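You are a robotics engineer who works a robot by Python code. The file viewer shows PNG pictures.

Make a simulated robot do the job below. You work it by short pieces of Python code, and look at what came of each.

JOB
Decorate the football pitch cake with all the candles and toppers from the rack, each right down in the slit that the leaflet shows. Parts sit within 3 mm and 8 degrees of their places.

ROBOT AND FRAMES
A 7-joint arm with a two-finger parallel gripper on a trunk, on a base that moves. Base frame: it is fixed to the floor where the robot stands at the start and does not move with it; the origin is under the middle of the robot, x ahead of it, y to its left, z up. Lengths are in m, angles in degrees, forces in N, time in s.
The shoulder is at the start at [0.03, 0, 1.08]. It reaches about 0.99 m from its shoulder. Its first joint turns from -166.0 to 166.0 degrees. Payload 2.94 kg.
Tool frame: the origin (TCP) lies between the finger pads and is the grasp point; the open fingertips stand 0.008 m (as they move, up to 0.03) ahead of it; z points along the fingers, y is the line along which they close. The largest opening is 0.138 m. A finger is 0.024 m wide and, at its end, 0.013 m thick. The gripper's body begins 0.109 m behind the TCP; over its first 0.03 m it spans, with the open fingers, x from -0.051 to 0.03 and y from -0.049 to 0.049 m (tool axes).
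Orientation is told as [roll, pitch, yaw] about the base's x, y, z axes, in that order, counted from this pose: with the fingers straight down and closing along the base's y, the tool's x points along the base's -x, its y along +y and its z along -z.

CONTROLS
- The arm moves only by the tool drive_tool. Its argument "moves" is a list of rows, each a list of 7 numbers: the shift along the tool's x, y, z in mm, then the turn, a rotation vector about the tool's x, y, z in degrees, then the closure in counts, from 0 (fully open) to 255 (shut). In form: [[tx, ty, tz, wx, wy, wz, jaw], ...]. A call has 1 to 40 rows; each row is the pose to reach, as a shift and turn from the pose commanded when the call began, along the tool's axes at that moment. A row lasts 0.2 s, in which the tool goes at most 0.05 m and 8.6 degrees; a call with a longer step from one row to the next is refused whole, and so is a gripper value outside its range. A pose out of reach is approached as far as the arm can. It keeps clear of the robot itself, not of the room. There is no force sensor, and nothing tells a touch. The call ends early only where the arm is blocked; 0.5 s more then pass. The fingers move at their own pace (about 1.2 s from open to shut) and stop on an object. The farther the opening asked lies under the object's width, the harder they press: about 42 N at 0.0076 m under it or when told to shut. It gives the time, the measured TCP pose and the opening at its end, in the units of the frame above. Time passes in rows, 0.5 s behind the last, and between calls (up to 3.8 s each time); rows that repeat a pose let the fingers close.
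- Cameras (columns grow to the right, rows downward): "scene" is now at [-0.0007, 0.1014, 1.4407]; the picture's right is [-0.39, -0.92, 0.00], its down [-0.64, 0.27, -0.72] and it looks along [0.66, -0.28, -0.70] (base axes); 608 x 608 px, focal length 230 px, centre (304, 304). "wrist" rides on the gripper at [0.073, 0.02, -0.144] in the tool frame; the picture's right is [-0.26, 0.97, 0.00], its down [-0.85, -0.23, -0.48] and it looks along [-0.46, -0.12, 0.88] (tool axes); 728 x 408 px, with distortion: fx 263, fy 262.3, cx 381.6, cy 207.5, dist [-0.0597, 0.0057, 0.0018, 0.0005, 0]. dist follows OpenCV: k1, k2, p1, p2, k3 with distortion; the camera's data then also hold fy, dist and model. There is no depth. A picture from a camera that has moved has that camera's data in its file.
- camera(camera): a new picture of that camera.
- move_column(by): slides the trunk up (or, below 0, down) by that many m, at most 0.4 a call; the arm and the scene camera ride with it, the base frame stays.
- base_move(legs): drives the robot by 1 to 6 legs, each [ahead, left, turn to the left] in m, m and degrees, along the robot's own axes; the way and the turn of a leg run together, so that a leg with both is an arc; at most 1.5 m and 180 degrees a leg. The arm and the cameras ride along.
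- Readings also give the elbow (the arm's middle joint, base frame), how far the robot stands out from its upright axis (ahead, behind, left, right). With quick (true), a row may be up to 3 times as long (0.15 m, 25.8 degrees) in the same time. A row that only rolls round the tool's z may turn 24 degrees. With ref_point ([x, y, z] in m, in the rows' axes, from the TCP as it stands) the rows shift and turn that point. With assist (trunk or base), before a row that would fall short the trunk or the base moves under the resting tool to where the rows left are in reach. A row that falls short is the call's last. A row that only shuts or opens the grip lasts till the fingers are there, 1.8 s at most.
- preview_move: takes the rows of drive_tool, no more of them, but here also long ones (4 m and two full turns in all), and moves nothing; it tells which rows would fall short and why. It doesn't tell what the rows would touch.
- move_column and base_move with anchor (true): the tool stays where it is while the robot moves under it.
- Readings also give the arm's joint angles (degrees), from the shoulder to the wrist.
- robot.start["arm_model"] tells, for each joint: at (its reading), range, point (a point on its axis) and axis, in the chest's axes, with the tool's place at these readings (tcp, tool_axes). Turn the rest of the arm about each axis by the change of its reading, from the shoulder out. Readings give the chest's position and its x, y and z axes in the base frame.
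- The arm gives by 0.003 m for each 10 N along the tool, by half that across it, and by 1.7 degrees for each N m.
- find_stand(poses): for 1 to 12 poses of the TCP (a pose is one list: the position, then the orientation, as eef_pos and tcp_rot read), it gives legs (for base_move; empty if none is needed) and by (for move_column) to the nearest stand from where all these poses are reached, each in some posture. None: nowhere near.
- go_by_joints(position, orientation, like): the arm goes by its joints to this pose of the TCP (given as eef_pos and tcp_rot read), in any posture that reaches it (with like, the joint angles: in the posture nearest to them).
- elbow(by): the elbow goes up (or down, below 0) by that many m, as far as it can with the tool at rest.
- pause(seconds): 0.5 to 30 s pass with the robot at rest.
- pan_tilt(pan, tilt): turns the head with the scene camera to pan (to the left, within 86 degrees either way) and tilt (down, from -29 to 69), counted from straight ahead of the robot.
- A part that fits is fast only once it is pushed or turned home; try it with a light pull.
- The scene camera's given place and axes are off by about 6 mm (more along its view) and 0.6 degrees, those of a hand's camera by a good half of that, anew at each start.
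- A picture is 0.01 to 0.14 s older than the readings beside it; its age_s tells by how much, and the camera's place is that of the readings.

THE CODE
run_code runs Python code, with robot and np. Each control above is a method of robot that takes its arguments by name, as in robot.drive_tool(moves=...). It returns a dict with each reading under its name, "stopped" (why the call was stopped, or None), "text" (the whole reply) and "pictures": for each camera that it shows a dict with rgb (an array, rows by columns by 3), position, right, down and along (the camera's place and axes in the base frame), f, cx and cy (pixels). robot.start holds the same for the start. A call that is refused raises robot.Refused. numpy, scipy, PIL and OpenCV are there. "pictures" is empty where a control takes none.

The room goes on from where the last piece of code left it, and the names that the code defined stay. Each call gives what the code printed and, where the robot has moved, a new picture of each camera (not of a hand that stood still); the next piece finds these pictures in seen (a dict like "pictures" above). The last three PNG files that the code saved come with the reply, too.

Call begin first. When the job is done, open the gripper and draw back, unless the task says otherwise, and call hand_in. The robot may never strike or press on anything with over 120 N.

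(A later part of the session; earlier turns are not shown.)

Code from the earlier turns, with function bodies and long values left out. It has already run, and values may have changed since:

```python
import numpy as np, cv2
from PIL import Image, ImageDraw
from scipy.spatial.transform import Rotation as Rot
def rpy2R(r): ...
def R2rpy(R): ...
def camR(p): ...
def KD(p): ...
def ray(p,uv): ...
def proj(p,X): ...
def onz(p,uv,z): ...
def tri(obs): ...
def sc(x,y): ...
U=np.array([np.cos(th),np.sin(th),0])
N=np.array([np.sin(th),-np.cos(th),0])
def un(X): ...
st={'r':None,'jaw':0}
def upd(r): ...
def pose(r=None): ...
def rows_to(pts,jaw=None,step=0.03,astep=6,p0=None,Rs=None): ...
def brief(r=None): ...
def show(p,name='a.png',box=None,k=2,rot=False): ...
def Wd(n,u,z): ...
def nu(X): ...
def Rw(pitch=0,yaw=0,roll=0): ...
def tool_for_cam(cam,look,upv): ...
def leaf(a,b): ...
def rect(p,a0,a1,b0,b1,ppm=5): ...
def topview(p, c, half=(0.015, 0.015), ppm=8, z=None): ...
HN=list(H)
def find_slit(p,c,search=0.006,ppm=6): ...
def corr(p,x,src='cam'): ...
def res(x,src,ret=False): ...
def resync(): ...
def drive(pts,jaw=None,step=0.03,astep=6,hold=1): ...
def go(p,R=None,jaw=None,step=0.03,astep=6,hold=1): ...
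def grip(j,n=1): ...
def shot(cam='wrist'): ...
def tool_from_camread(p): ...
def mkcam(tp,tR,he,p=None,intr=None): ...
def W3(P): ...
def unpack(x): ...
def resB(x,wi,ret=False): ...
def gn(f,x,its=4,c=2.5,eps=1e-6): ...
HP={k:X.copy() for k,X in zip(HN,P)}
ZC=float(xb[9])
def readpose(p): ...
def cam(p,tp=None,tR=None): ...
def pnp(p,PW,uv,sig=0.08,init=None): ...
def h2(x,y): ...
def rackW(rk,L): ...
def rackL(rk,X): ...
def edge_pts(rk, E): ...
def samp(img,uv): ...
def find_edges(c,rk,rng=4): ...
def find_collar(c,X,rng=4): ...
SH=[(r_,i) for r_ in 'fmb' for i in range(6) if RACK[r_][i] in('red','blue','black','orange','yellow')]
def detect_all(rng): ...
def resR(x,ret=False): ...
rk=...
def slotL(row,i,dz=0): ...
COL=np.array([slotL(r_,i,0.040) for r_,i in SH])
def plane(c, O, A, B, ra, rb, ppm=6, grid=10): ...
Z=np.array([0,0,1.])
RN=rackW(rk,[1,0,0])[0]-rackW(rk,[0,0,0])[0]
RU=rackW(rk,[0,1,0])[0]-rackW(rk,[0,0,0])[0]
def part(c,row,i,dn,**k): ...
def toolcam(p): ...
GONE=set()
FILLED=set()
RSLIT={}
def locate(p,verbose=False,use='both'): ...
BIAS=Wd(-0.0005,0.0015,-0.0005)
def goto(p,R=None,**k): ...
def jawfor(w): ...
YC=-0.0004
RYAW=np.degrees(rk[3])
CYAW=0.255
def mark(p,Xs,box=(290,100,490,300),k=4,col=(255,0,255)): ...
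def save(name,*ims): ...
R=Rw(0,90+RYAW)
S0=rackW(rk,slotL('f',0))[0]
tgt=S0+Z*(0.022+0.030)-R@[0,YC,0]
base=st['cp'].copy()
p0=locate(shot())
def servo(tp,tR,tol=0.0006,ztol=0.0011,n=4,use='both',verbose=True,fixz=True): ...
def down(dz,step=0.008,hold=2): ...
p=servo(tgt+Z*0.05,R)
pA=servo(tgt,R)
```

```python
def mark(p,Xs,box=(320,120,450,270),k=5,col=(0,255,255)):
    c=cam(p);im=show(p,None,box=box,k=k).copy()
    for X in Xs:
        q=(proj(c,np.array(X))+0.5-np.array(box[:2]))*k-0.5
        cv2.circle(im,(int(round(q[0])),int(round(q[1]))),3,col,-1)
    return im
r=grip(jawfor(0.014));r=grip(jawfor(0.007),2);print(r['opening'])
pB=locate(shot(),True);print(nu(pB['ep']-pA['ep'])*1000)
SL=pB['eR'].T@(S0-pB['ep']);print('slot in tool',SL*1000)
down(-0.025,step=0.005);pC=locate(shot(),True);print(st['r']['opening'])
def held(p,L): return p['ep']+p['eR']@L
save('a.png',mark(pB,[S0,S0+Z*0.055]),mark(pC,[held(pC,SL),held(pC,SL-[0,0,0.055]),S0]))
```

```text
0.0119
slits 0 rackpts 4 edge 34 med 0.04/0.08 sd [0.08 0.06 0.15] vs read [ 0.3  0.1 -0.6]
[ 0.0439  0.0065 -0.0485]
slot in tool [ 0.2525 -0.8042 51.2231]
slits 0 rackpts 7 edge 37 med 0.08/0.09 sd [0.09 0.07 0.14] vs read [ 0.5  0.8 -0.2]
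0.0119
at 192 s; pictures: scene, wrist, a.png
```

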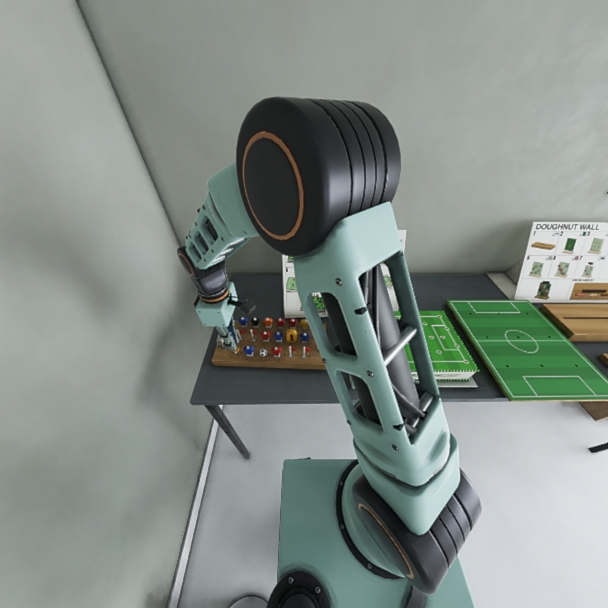

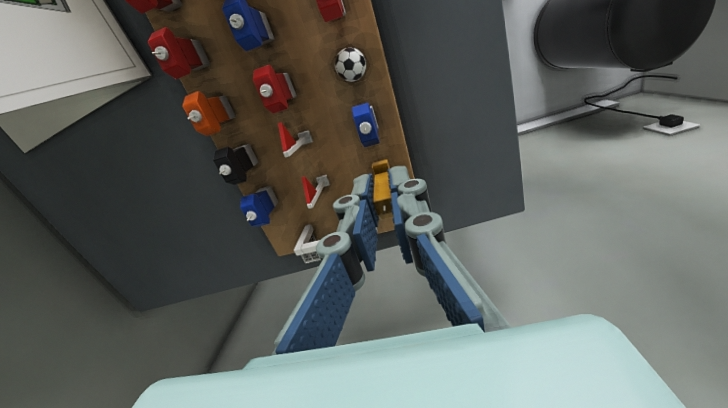

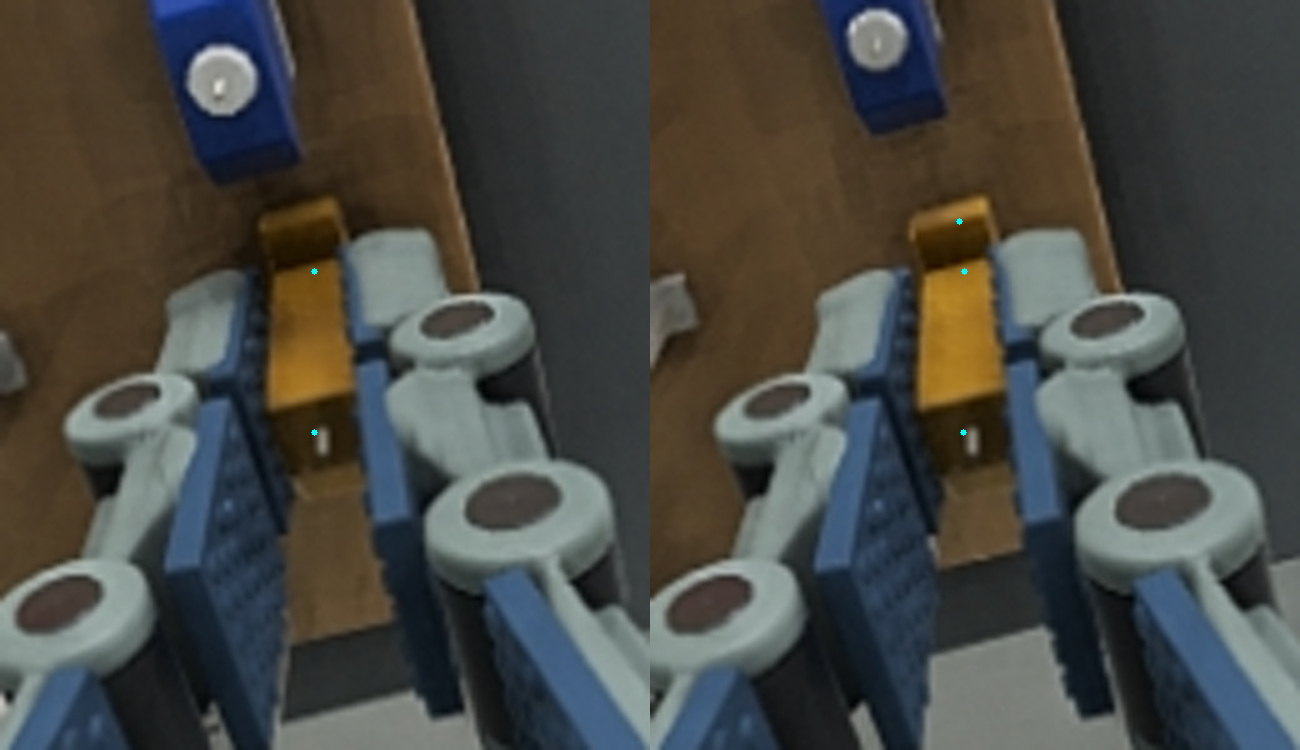

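```python
YC=0.0001;SL[1]=YC;GONE.add(('f',0))
ZT=ZC+0.075+0.052
go(np.r_[st['cp'][:2],ZT])
go(st['cp']+Wd(0.03,0.02,0),hold=2);pD=locate(shot(),True)
Rc=Rw(0,90+CYAW);T0=Wd(*HP['one'])
def aim(T,h): return lambda p: T+Z*h-p['eR']@SL
goto(T0+Z*0.075-Rc@SL,Rc,hold=2)
goto(T0+Z*0.024-Rc@SL,Rc,step=0.015,hold=2)
pE=servo(aim(T0,0.024),Rc,use='cake');brief()
save('a.png',mark(pE,[held(pE,SL),held(pE,SL-[0,0,0.055]),T0]),plane(cam(pD),S0,-RU,RN,(-15,15),(-15,15),ppm=25,grid=5))
```

```text
slits 0 rackpts 6 edge 49 med 0.06/0.10 sd [0.16 0.16 0.21] vs read [ 0.8  0.9 -0. ]
 servo [ 0.51 -0.33  1.58] [-0.08  0.07  0.08] slits 18 rackpts 0 edge 0 med 0.02/0.00 sd [0.06 0.05 0.1 ] vs read [ 0.1 -0.6  0.3]
 servo [ 0.69 -0.21 -0.58] [-0.06  0.1   0.1 ] 
 servo [-0.28  0.77 -0.55] [-0.05  0.09  0.1 ] 
 servo [-0.29  0.8  -1.45] [-0.06  0.09  0.09] 
 servo [-0.33 -0.64 -0.34] [-0.06  0.12  0.09] 
203.0 [0.6226, -0.2712, 0.9489] [-0.1, 0.0, 36.1] 0.0119 [14.7, 29.1, -6.0, 93.3, 3.5, 57.7, -112.3]
at 203 s; pictures: scene, wrist, a.png
```

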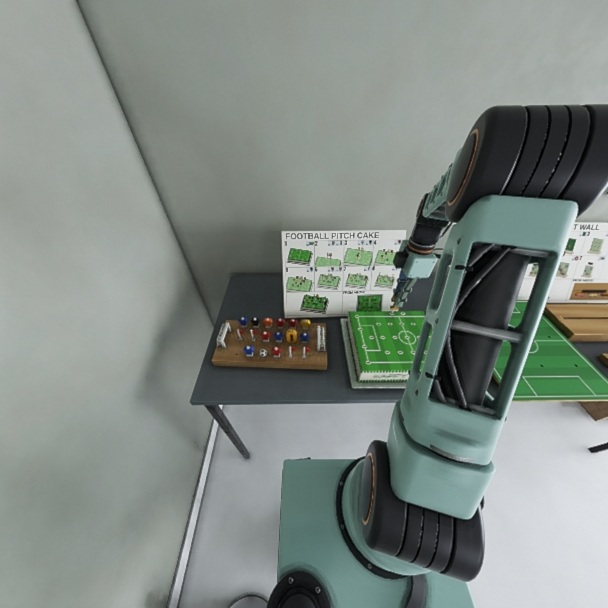

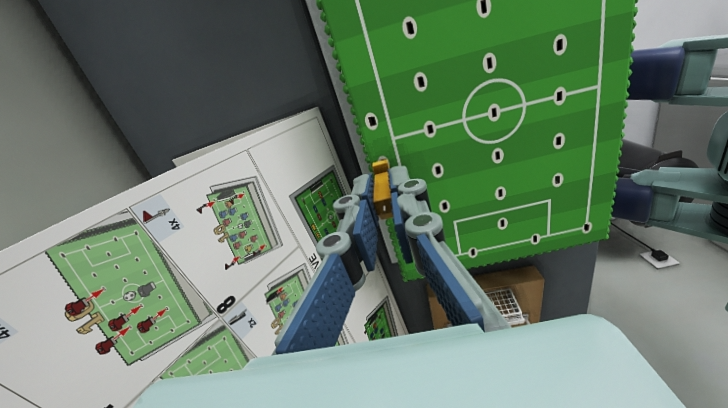

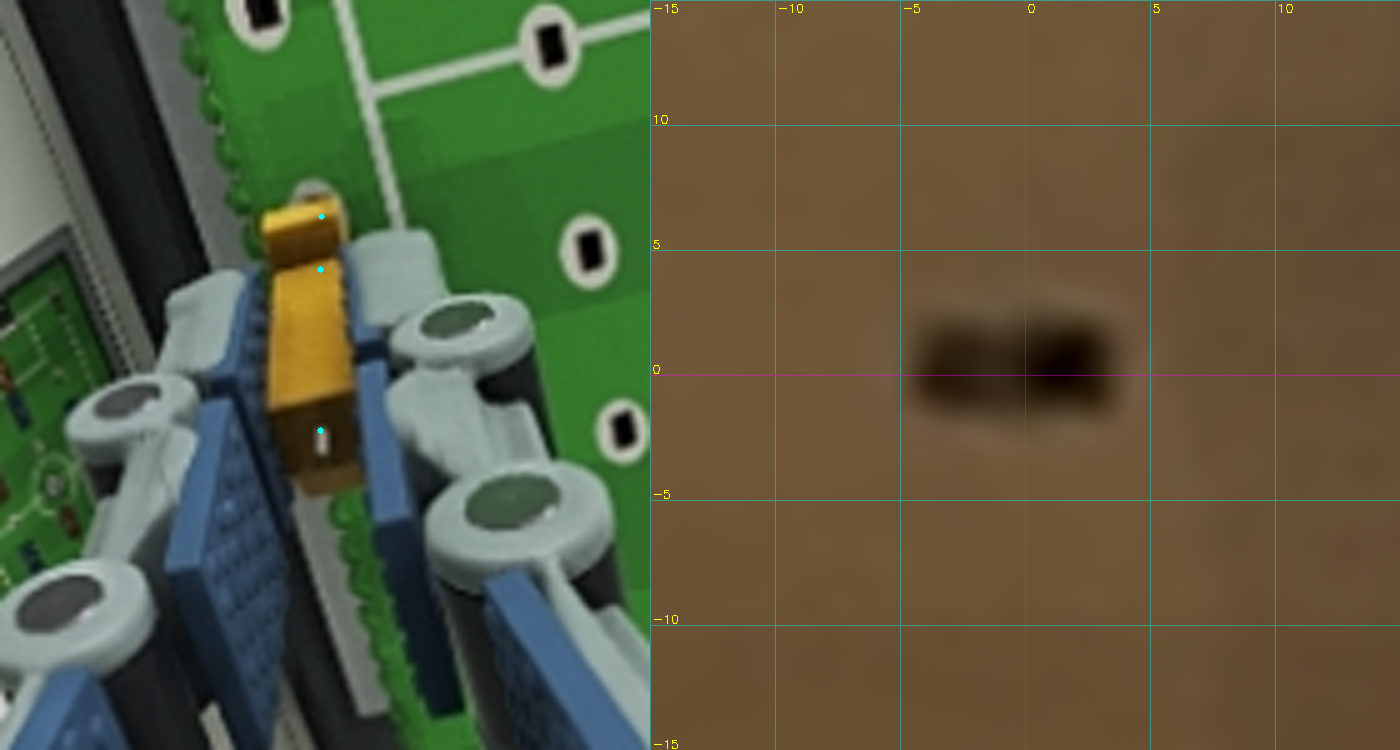

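```python
def slip(p,q,box):
    a=p['rgb'][box[1]:box[3],box[0]:box[2]].astype(np.float32).mean(2);b=q['rgb'][box[1]-8:box[3]+8,box[0]-8:box[2]+8].astype(np.float32).mean(2)
    k=8;A=cv2.resize(a,None,fx=k,fy=k,interpolation=cv2.INTER_CUBIC);B=cv2.resize(b,None,fx=k,fy=k,interpolation=cv2.INTER_CUBIC)
    m=cv2.matchTemplate(B,A,cv2.TM_CCOEFF_NORMED);j,i=np.unravel_index(m.argmax(),m.shape)
    return np.array([i/k-8,j/k-8]),round(float(m.max()),2)
bx=(376,195,389,215)
hs=[]
h=nu(held(pE,SL)-T0)[2]
for hh in (0.016,0.011,0.006):
    down(h-hh,step=0.003);h=hh;p=locate(shot(),use='cake');hs.append(p)
    print(hh,np.round(nu(held(p,SL)-T0)*1000,2),np.round(nu(Rot.from_matrix(p['eR']@pE['eR'].T).as_rotvec(degrees=True)),2),slip(pE,p,bx))
save('a.png',*[mark(p,[held(p,SL),T0],k=4) for p in hs])
```

```text
0.016 [-0.6   0.55 16.05] [ 0.01  0.19 -0.01] (array([0., 0.]), 1.0)
0.011 [-0.72 -0.05 11.62] [-0.21  0.28 -0.05] (array([-0.5  ,  0.125]), 0.99)
0.006 [-0.91  0.03  6.11] [-0.28  0.08 -0.02] (array([-0.625,  0.25 ]), 0.99)
at 206 s; pictures: scene, wrist, a.png
```

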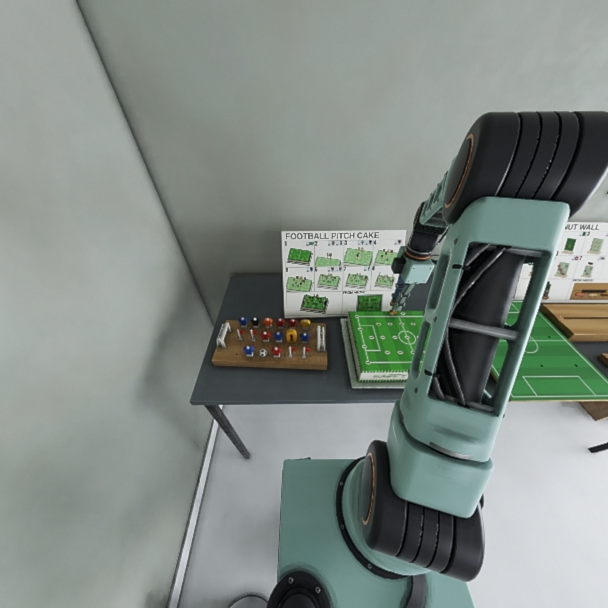

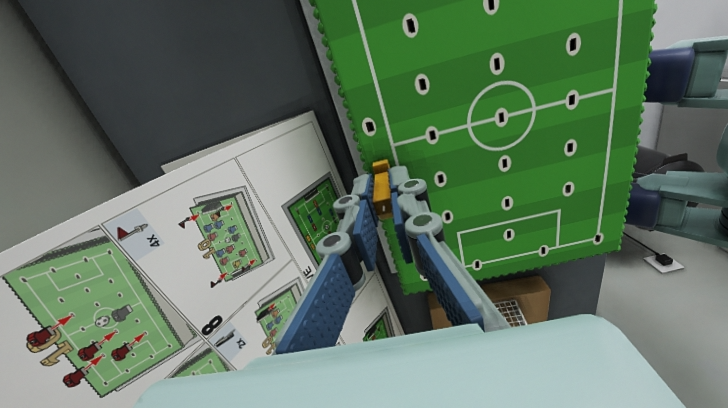

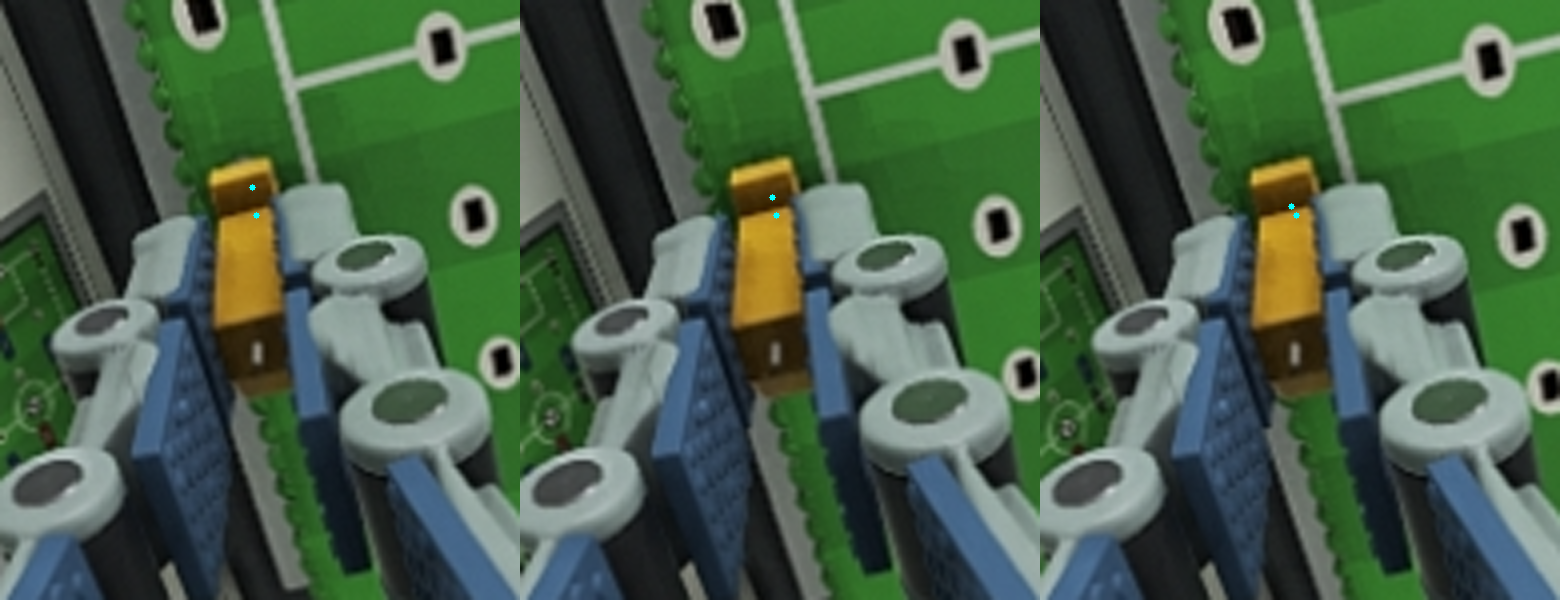

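```python
go(st['cp']+N*0.0007)
hs=[]
for hh in (0.002,0.0,-0.0015):
    down(h-hh,step=0.002);h=hh;p=locate(shot(),use='cake');hs.append(p)
    print(hh,np.round(nu(held(p,SL)-T0)*1000,2),np.round(nu(Rot.from_matrix(p['eR']@pE['eR'].T).as_rotvec(degrees=True)),2),slip(pE,p,bx))
save('a.png',*[mark(p,[held(p,SL),T0],k=4) for p in hs])
```

```text
0.002 [-0.89  0.02  2.03] [-0.28  0.1  -0.07] (array([-0.625,  0.25 ]), 0.99)
0.0 [-0.85  0.04  0.2 ] [-0.28  0.27 -0.06] (array([-0.625,  0.25 ]), 0.99)
-0.0015 [-0.86 -0.03 -0.73] [-0.07  0.19 -0.03] (array([-0.625,  0.25 ]), 0.99)
at 209 s; pictures: scene, wrist, a.png
```

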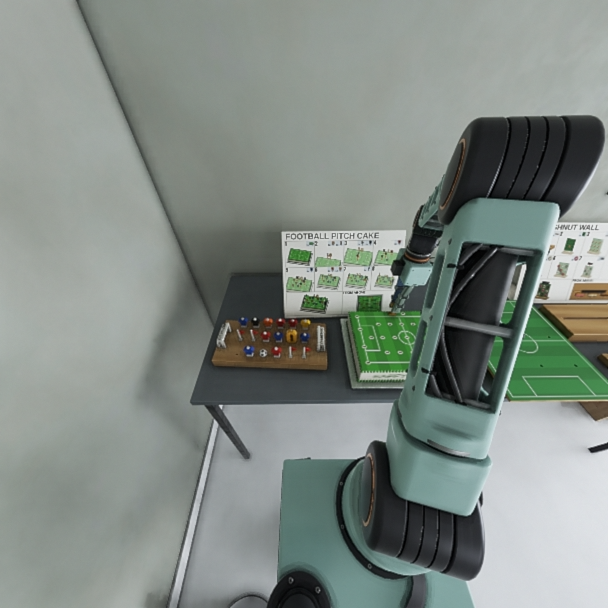

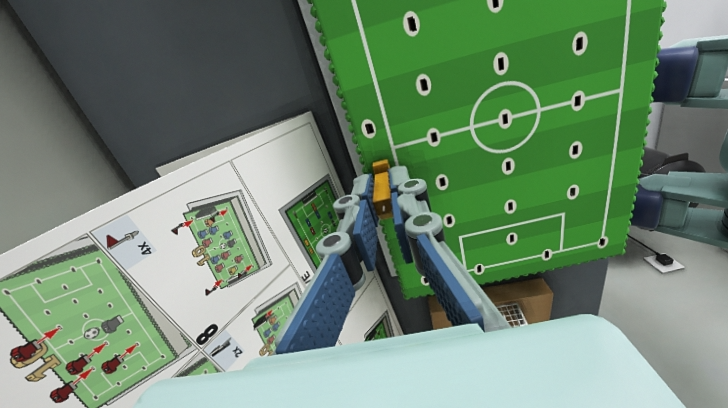

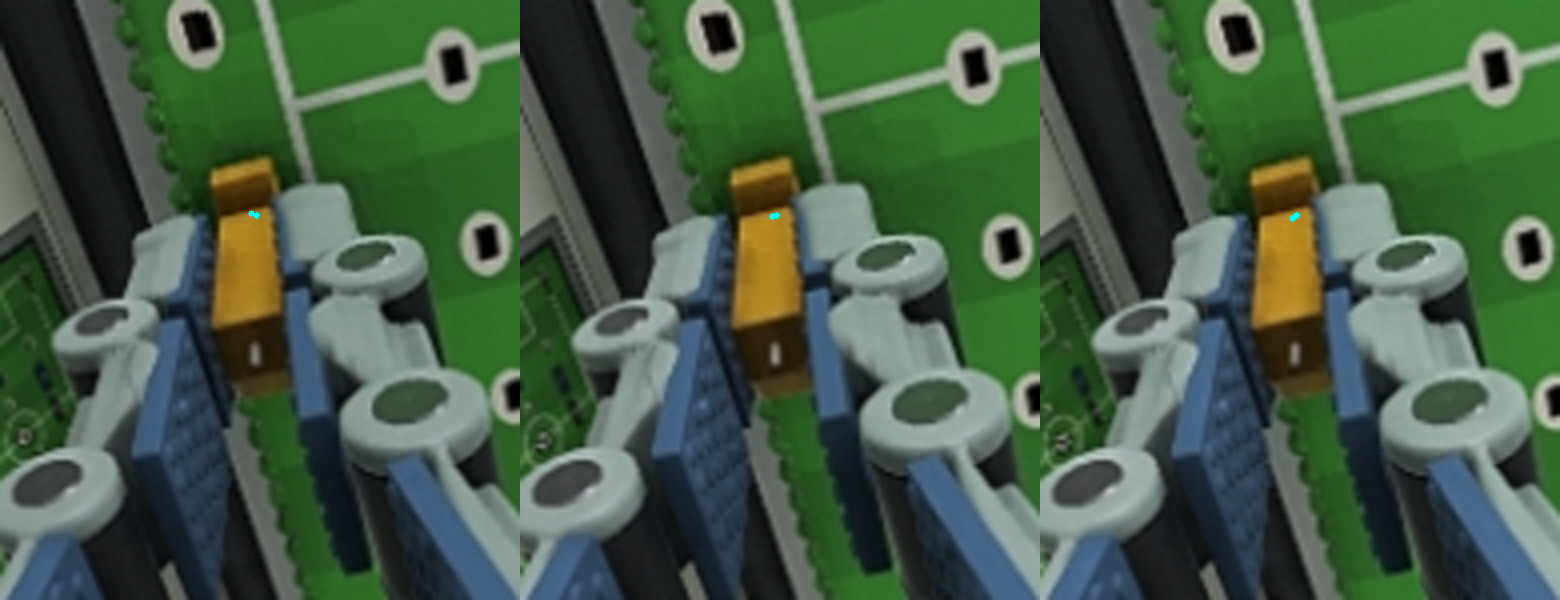

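```python
for hh in (-0.0025,-0.0035):
    down(h-hh,step=0.002);h=hh;p=locate(shot(),use='cake');hs.append(p)
    print(hh,np.round(nu(held(p,SL)-T0)*1000,2),np.round(nu(Rot.from_matrix(p['eR']@pE['eR'].T).as_rotvec(degrees=True)),2),slip(pE,p,bx),st['r']['opening'])
```

```text
-0.0025 [-0.86 -0.02 -0.69] [-0.06  0.19 -0.05] (array([-0.5 ,  0.25]), 0.99) 0.0119
-0.0035 [-0.86 -0.01 -0.75] [-0.06  0.23 -0.06] (array([-0.625,  0.25 ]), 0.99) 0.0119
at 211 s; pictures: scene, wrist
```

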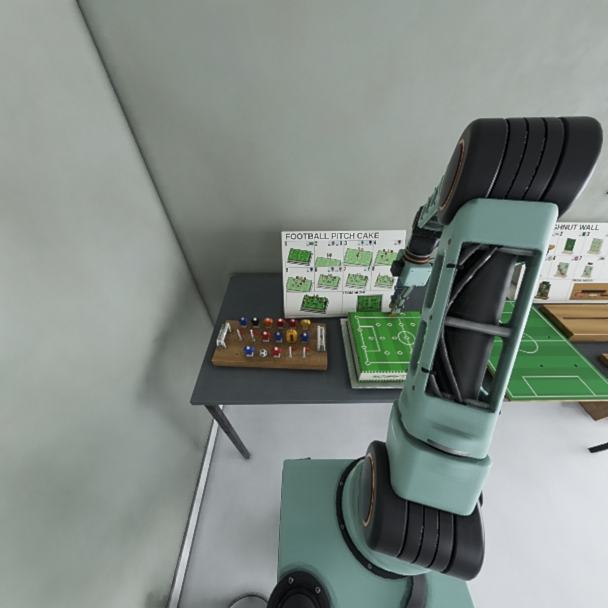

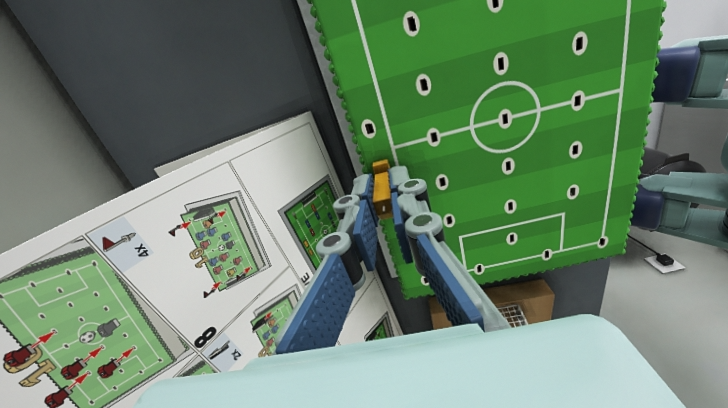

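```python
down(-0.002,hold=0);grip(jawfor(0.026),1);FILLED.add('one')
go(st['cp']+Z*0.045,step=0.012,hold=0);go(np.r_[st['cp'][:2],ZT],hold=2)
pF=locate(shot(),True)
open('h8.py','w').write('''
def find_rslit(c,L,ppm=6):
    X=rackW(rk,L)[0];uv=proj(c,X)
    if (X-c['position'])@c['along']<0.1 or not(12<uv[0]<716 and 12<uv[1]<396): return None
    im=plane(c,X,-RU,RN,(-11,11.01),(-9.01,9),ppm,grid=0).astype(float);g=im[...,0]
    yy,xx=np.mgrid[:g.shape[0],:g.shape[1]];x0,y0=11.*ppm,9.*ppm
    for it in range(5):
        ax,ay=abs(xx-x0)/ppm,abs(yy-y0)/ppm;inner=(ax<5.6)&(ay<3.6);ring=(ax<7.5)&(ay<5.5)&~inner
        wv=np.median(g[ring])
        w=np.clip((0.8*wv-g)/(0.3*wv),0,1)*inner
        if w.sum()<50: return None
        x0=(w*xx).sum()/w.sum();y0=(w*yy).sum()/w.sum()
    ar=w.sum()/ppm**2;rb=(im[...,0]-im[...,2])[ring]
    if not 22<ar<42 or np.percentile(g[ring],3)<0.7*wv or np.percentile(g[ring],97)>1.35*wv or np.percentile(rb,3)<15: return None
    return proj(c,X-RU*(x0/ppm-11)/1000+RN*(9-y0/ppm)/1000)
J={}
def over(S,tipz,yaw=90,w=0.026,clear=0.05,xoff=0):
    R=Rw(0,yaw+RYAW);tgt=S+Z*(tipz+0.030)-R@[xoff,YC,0]
    J.clear();J.update(S=S,R=R,tgt=tgt,w=w)
    go(np.r_[st['cp'][:2],max(ZT,st['cp'][2])],hold=0) if st['cp'][2]<ZT-0.002 else None
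    goto(np.r_[tgt[:2],ZT],R,jaw=jawfor(w),step=0.04,astep=8,hold=1)
    goto(tgt+Z*clear,R,step=0.02,hold=2)
    servo(tgt+Z*clear,R,tol=0.001,ztol=0.002,use='rack',n=2)
    down(clear,step=0.010)
    J['A']=servo(tgt,R,use='rack',n=3)
def take(wid,under=0.005,lift=0.025,pre=True):
    if pre: grip(jawfor(wid+0.002))
    r=grip(jawfor(wid-under) if under is not None else 255,2);J['wid']=r['opening']
    J['B']=B=locate(shot(),use='rack');SL=B['eR'].T@(J['S']-B['ep']);print('open',r['opening'],'slot in tool',np.round(SL*1000,2),'moved',np.round(nu(B['ep']-J['A']['ep'])*1000,2))
    SL[1]=YC;J['SL']=SL
    down(-lift,step=0.006);J['C']=locate(shot(),use='rack');print('lifted',st['r']['opening'])
def bring(T,yaw=90,h=0.022):
    Rc=Rw(0,yaw+CYAW);SL=J['SL'];J['T']=T;J['Rc']=Rc
    go(np.r_[st['cp'][:2],ZT],hold=0)
    p=T-Rc@SL;goto(np.r_[p[:2],ZT],Rc,step=0.035,astep=8,hold=1)
    goto(p+Z*h,Rc,step=0.015,hold=2)
    J['E']=servo(lambda p:T+Z*h-p['eR']@SL,Rc,use='cake',ztol=0.003,n=4)
def insert(bx,steps=(0.010,0.002,-0.002,-0.003),maxslip=2.0,seat=0.0006):
    SL,T=J['SL'],J['T'];h=nu(held(J['E'],SL)-T)[2];J['I']=[]
    for hh in steps:
        down(h-hh,step=0.003);h=hh;p=locate(shot(),use='cake');J['I'].append(p);e=nu(held(p,SL)-T);sl=slip(J['E'],p,bx)
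        print(' ins',hh,np.round(e*1000,2),np.round(nu(Rot.from_matrix(p['eR']@J['E']['eR'].T).as_rotvec(degrees=True)),2),sl)
        if e[2]-max(hh,0)>0.0022 or np.abs(sl[0]).max()>maxslip: print('NOT GOING IN');return False
    return e[2]<seat
def release(keys,w=None):
    down(-0.0015,hold=0);grip(jawfor(w or J['w']),1);FILLED.update(keys)
    go(st['cp']+Z*0.045,step=0.012,hold=0);go(np.r_[st['cp'][:2],ZT],hold=2);J['F']=locate(shot(),use='cake')
''')
exec(open('h8.py').read())
q=find_rslit(cam(pD),slotL('f',0));print(q,(rackL(rk,onz(cam(pD),q,rk[2]))-slotL('f',0))*1000)
over(rackW(rk,slotL('m',4))[0],0.022)
save('a.png',mark(pF,[T0,T0+Z*0.055],box=(320,80,450,230)),mark(J['A'],[J['S'],J['S']+Z*0.055]))
```

```text
slits 17 rackpts 0 edge 39 med 0.04/0.11 sd [0.11 0.09 0.13] vs read [-0.1 -0.5  0.5]
[401.6008 115.0331] [0.2835 0.3003 0.    ]
 servo [0.56 0.07 0.14] [-0.05  0.02 -0.21] slits 0 rackpts 6 edge 64 med 0.05/0.11 sd [0.09 0.09 0.15] vs read [ 0.6 -0.1  1. ]
 servo [ 0.18  0.16 -0.06] [-0.03 -0.09 -0.19] slits 0 rackpts 4 edge 52 med 0.06/0.09 sd [0.07 0.05 0.11] vs read [0.1 0.2 0.5]
at 219 s; pictures: scene, wrist, a.png
```

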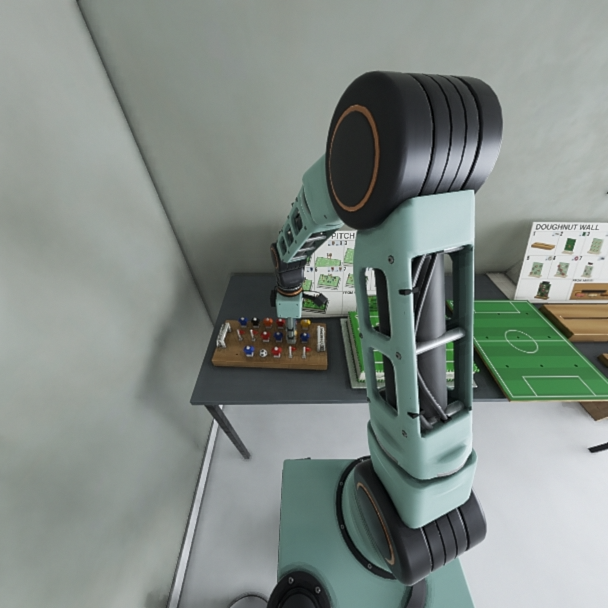

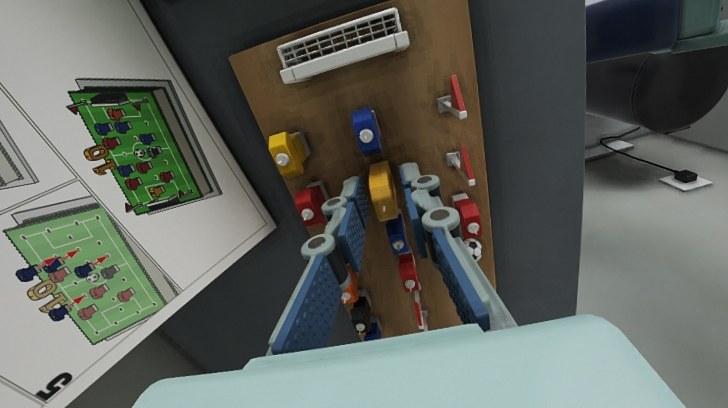

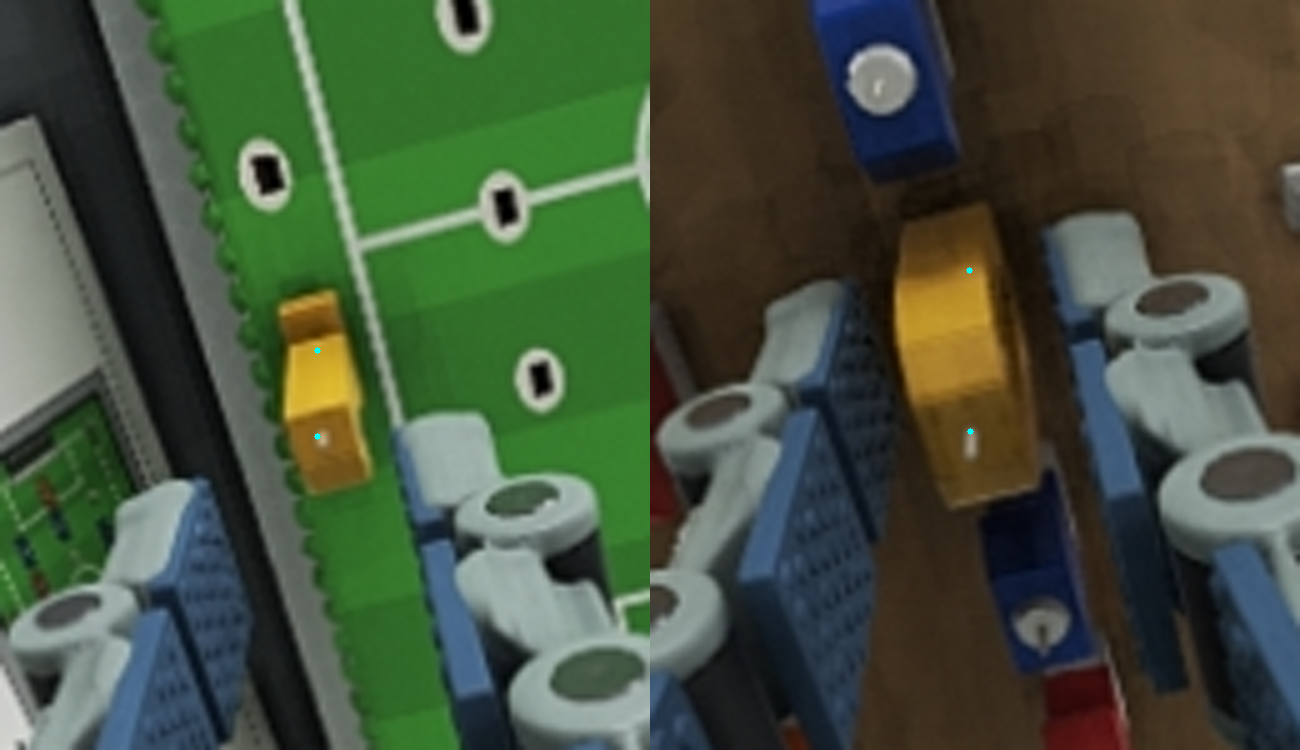

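```python
RSLIT[('f',0)]=slotL('f',0)+[0.00028,0.0003,0]
take(0.013,0.006);GONE.add(('m',4))
bx=(376,195,389,215);print(slip(J['B'],J['C'],bx))
bring(Wd(*HP['zero']));print(slip(J['B'],J['E'],bx))
save('a.png',mark(J['B'],[J['S'],J['S']+Z*0.055]),mark(J['E'],[held(J['E'],J['SL']),held(J['E'],J['SL']-[0,0,.055]),J['T']]))
```

```text
open 0.0118 slot in tool [-0.21 -0.66 53.15] moved [-0.58 -0.08  1.09]
lifted 0.0118
(array([0., 0.]), 1.0)
 servo [ 1.84 -0.28  0.43] [-0.2  -0.11  0.43] slits 19 rackpts 0 edge 0 med 0.03/0.00 sd [0.06 0.05 0.1 ] vs read [-0.8 -0.  -0.3]
 servo [-0.01  0.65 -0.53] [-0.22 -0.14  0.44] 
 servo [-0.1   0.69 -0.7 ] [-0.21 -0.1   0.44] 
 servo [-0.15 -0.4   0.43] [-0.2  -0.11  0.43] 
(array([0., 0.]), 1.0)
at 230 s; pictures: scene, wrist, a.png
```

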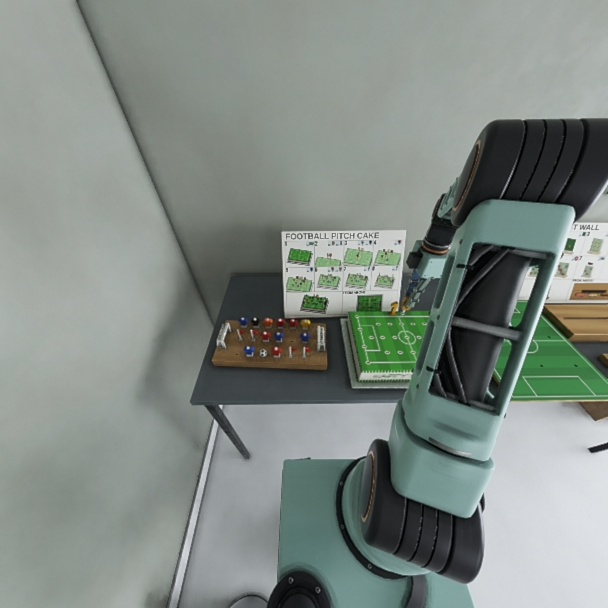

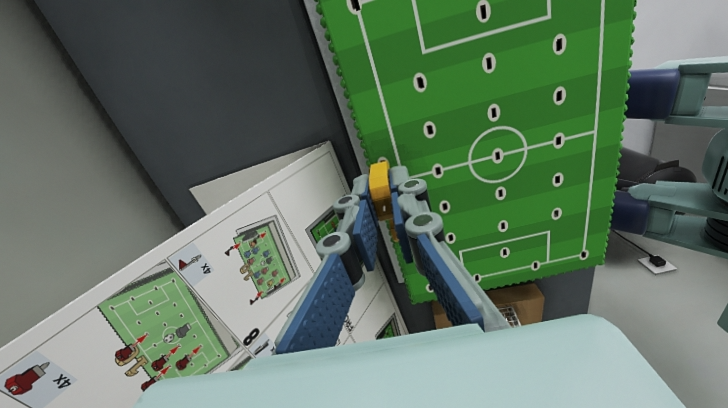

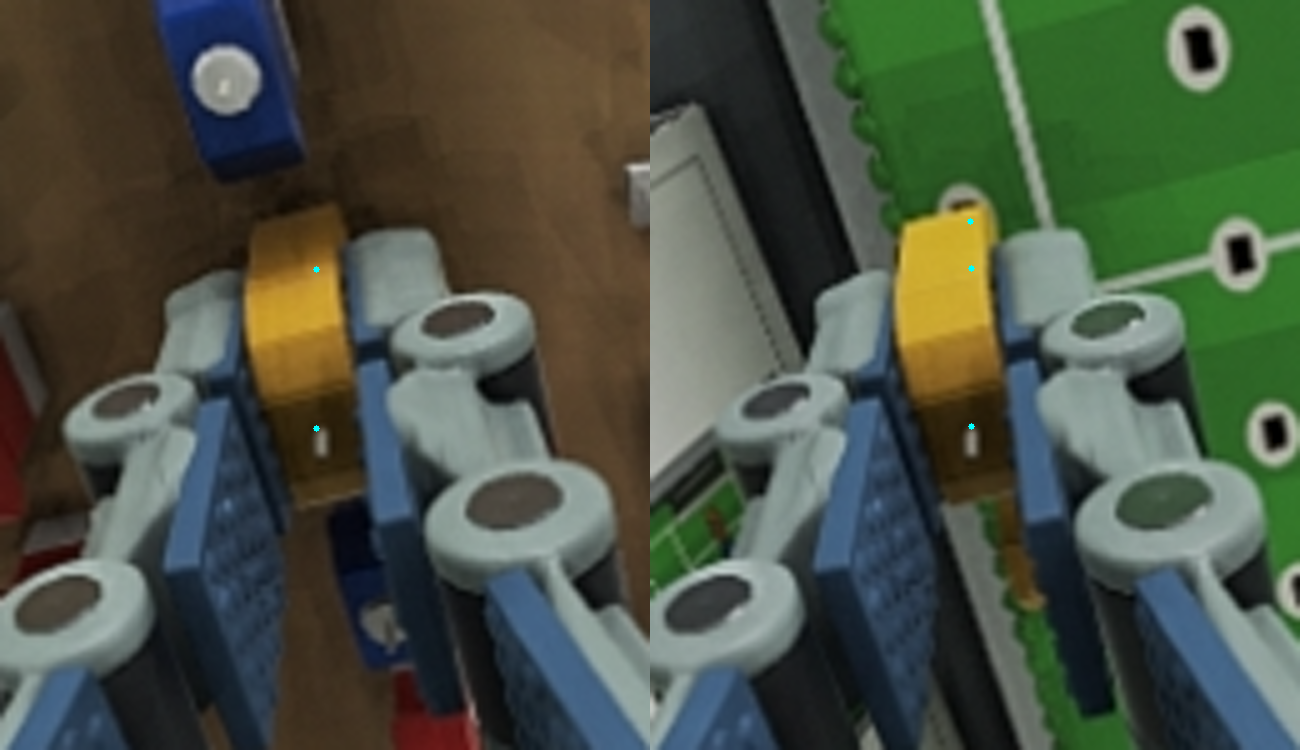

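```python
ok=insert(bx,steps=(0.010,0.002,-0.002,-0.0035));print(ok)
if ok:
    release(['zero']);F=J['F'];T=J['T']
    im1=mark(F,[T,T+Z*0.055],box=(320,80,450,230))
    over(rackW(rk,slotL('f',2))[0],0.004,w=0.034,clear=0.045)
    save('a.png',im1,mark(J['A'],[J['S'],J['S']+Z*0.012]))
```

```text
ins 0.01 [-0.95  0.17  9.58] [0.04 0.13 0.  ] (array([0., 0.]), 1.0)
 ins 0.002 [-0.91  0.13  1.76] [-0.1   0.27 -0.02] (array([0., 0.]), 1.0)
 ins -0.002 [-0.92 -0.31 -2.11] [-0.02  0.26 -0.  ] (array([0., 0.]), 1.0)
 ins -0.0035 [-0.94 -0.31 -2.13] [-0.    0.16 -0.  ] (array([0., 0.]), 1.0)
True
 servo [-1.19  0.85 -1.35] [ 0.02 -0.03  0.01] slits 0 rackpts 8 edge 39 med 0.06/0.11 sd [0.08 0.07 0.11] vs read [ 0.3 -0.5 -0.3]
 servo [ 0.09  0.87 -1.36] [ 0.03 -0.03 -0.01] 
 servo [0.75 0.37 0.24] [0.07 0.   0.03] slits 0 rackpts 4 edge 29 med 0.07/0.12 sd [0.08 0.04 0.14] vs read [ 0.1 -0.8 -0.7]
 servo [ 0.13 -0.35 -0.06] [ 0.03  0.04 -0.01]
at 246 s; pictures: scene, wrist, a.png
```

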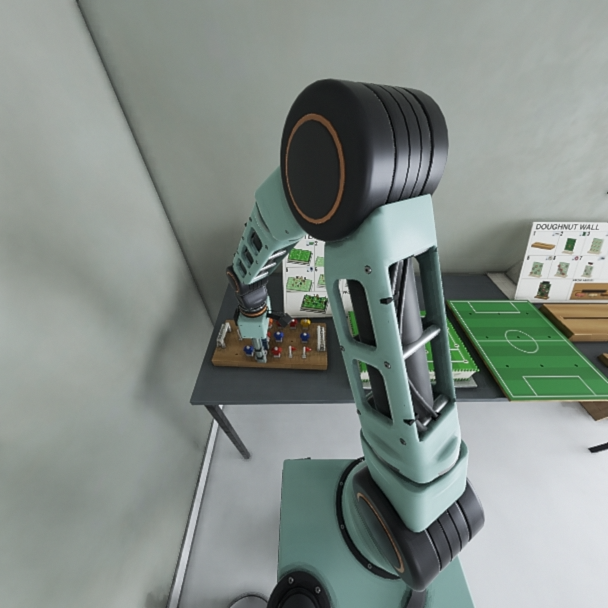

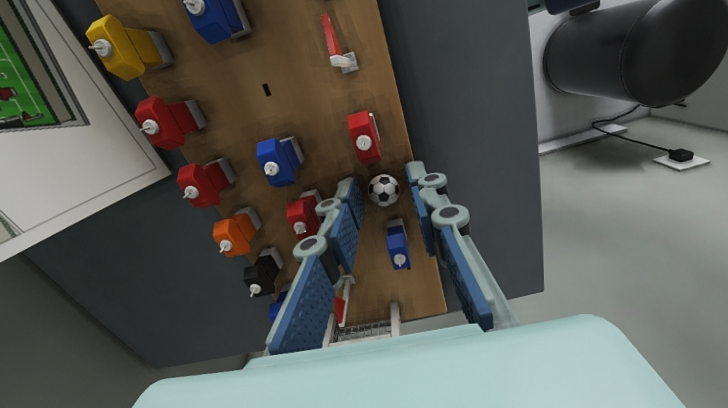

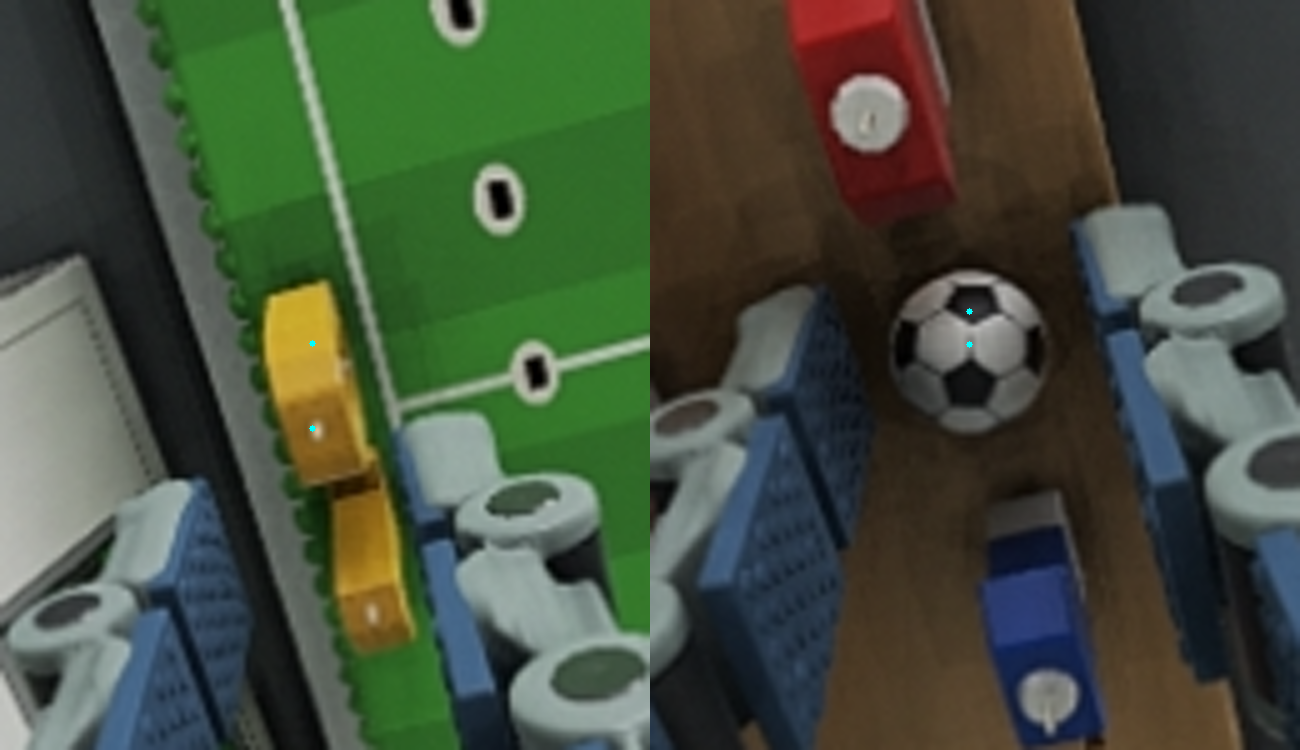

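```python
def learn(key,ps):
    L=slotL(*key);v=[]
    for p in ps:
        q=find_rslit(cam(p),L)
        if q is not None: v.append(rackL(rk,onz(cam(p),q,rk[2]))-L)
    print('slit',key,np.round(np.array(v)*1000,2).tolist())
    if v: RSLIT[key]=L+np.mean(v,0)
learn(('m',4),[J['A']])
take(0.021,0.007);GONE.add(('f',2))
bx=(374,180,394,200);print(slip(J['A'],J['B'],bx),slip(J['B'],J['C'],bx))
bring(Wd(*HP['m0']));print(slip(J['B'],J['E'],bx))
save('a.png',mark(J['B'],[J['S'],J['S']+Z*0.0145]),mark(J['E'],[held(J['E'],J['SL']),held(J['E'],J['SL']+[0,0,.014]),J['T']]))
```

```text
slit ('m', 4) [[0.49, 0.32, 0.0]]
open 0.0216 slot in tool [ 0.3  -0.01 34.13] moved [ 0.02 -0.04  0.06]
lifted 0.0216
(array([ 0.   , -0.125]), 0.97) (array([0., 0.]), 0.94)
 servo [1.03 0.63 1.65] [-0.   -0.16  0.25] slits 17 rackpts 0 edge 0 med 0.03/0.00 sd [0.04 0.04 0.04] vs read [-0.9  0.4 -0.1]
 servo [ 0.09 -0.33  1.79] [-0.03 -0.18  0.22] 
(array([ 0.   , -0.125]), 0.93)
at 257 s; pictures: scene, wrist, a.png
```

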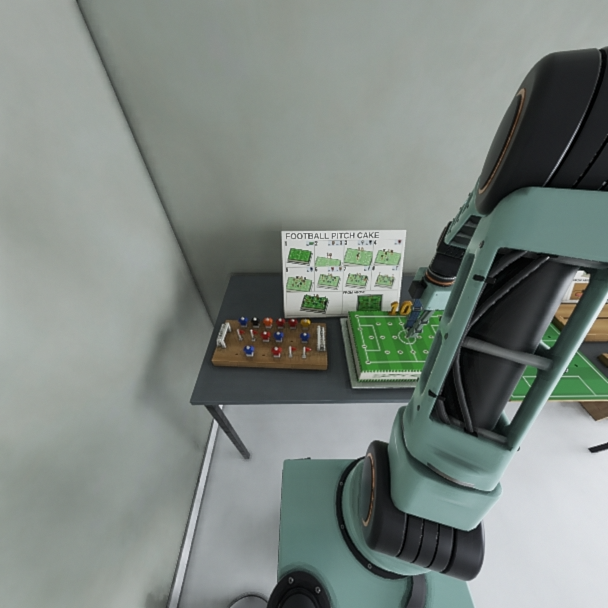

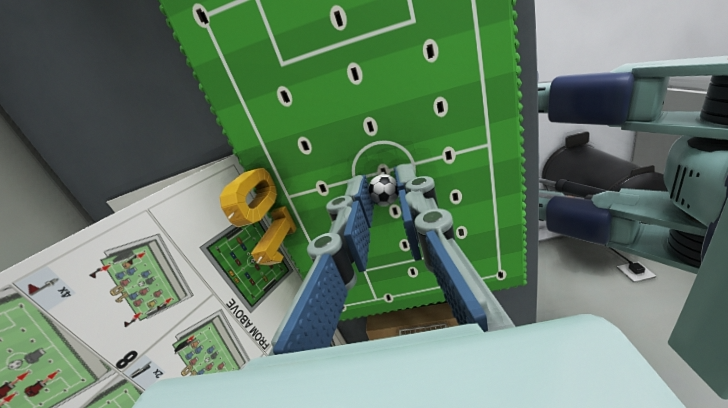

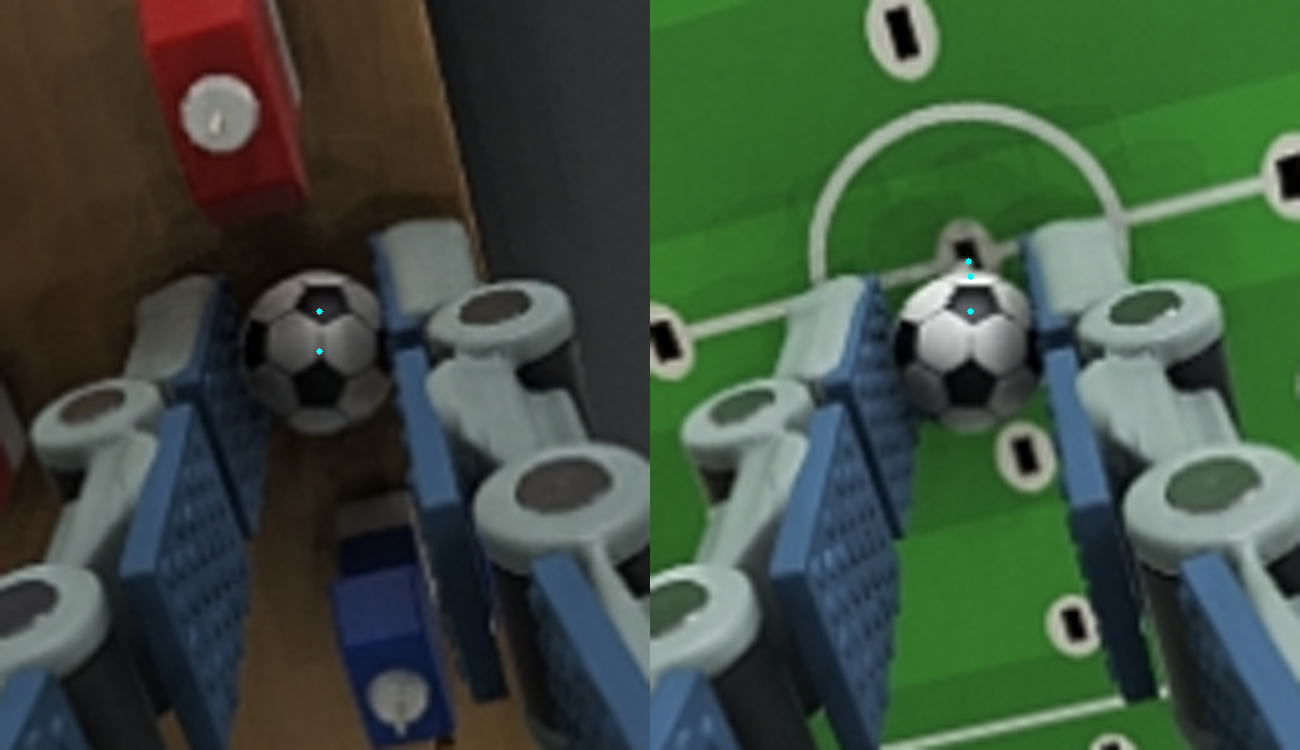

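```python
ok=insert(bx,steps=(0.014,0.009,0.002,-0.0015,-0.0025));print(ok)
if ok:
    release(['m0']);F=J['F'];T=J['T']
    im1=mark(F,[T,T+Z*0.0145],box=(320,80,450,230))
    over(rackW(rk,slotL('b',1))[0],0.012,w=0.026,clear=0.045)
    save('a.png',im1,mark(J['A'],[J['S'],J['S']+Z*0.040]))
```

```text
ins 0.014 [-1.09  0.33 14.94] [ 0.01  0.02 -0.03] (array([0., 0.]), 1.0)
 ins 0.009 [-0.69  0.09 10.05] [-0.02 -0.05 -0.03] (array([0., 0.]), 1.0)
 ins 0.002 [-0.75  0.05  4.06] [-0.06 -0.17 -0.01] (array([0., 0.]), 1.0)
 ins -0.0015 [-0.68  0.07 -0.51] [-0.04  0.   -0.03] (array([0.   , 0.125]), 1.0)
 ins -0.0025 [-0.66  0.05 -0.83] [-0.04  0.04 -0.03] (array([0.   , 0.125]), 1.0)
True
 servo [-0.57  1.69 -2.44] [-0.2   0.02  0.03] slits 0 rackpts 9 edge 44 med 0.04/0.08 sd [0.06 0.07 0.12] vs read [0.8 1.  0.5]
 servo [-0.56 -0.44 -0.45] [-0.17  0.04  0.02] 
 servo [-1.11 -1.54  1.3 ] [-0.14  0.    0.04] slits 0 rackpts 8 edge 44 med 0.12/0.07 sd [0.03 0.04 0.1 ] vs read [0.5 0.7 0. ]
 servo [-0.23 -0.59  0.05] [-0.18  0.05  0.01]
at 273 s; pictures: scene, wrist, a.png
```

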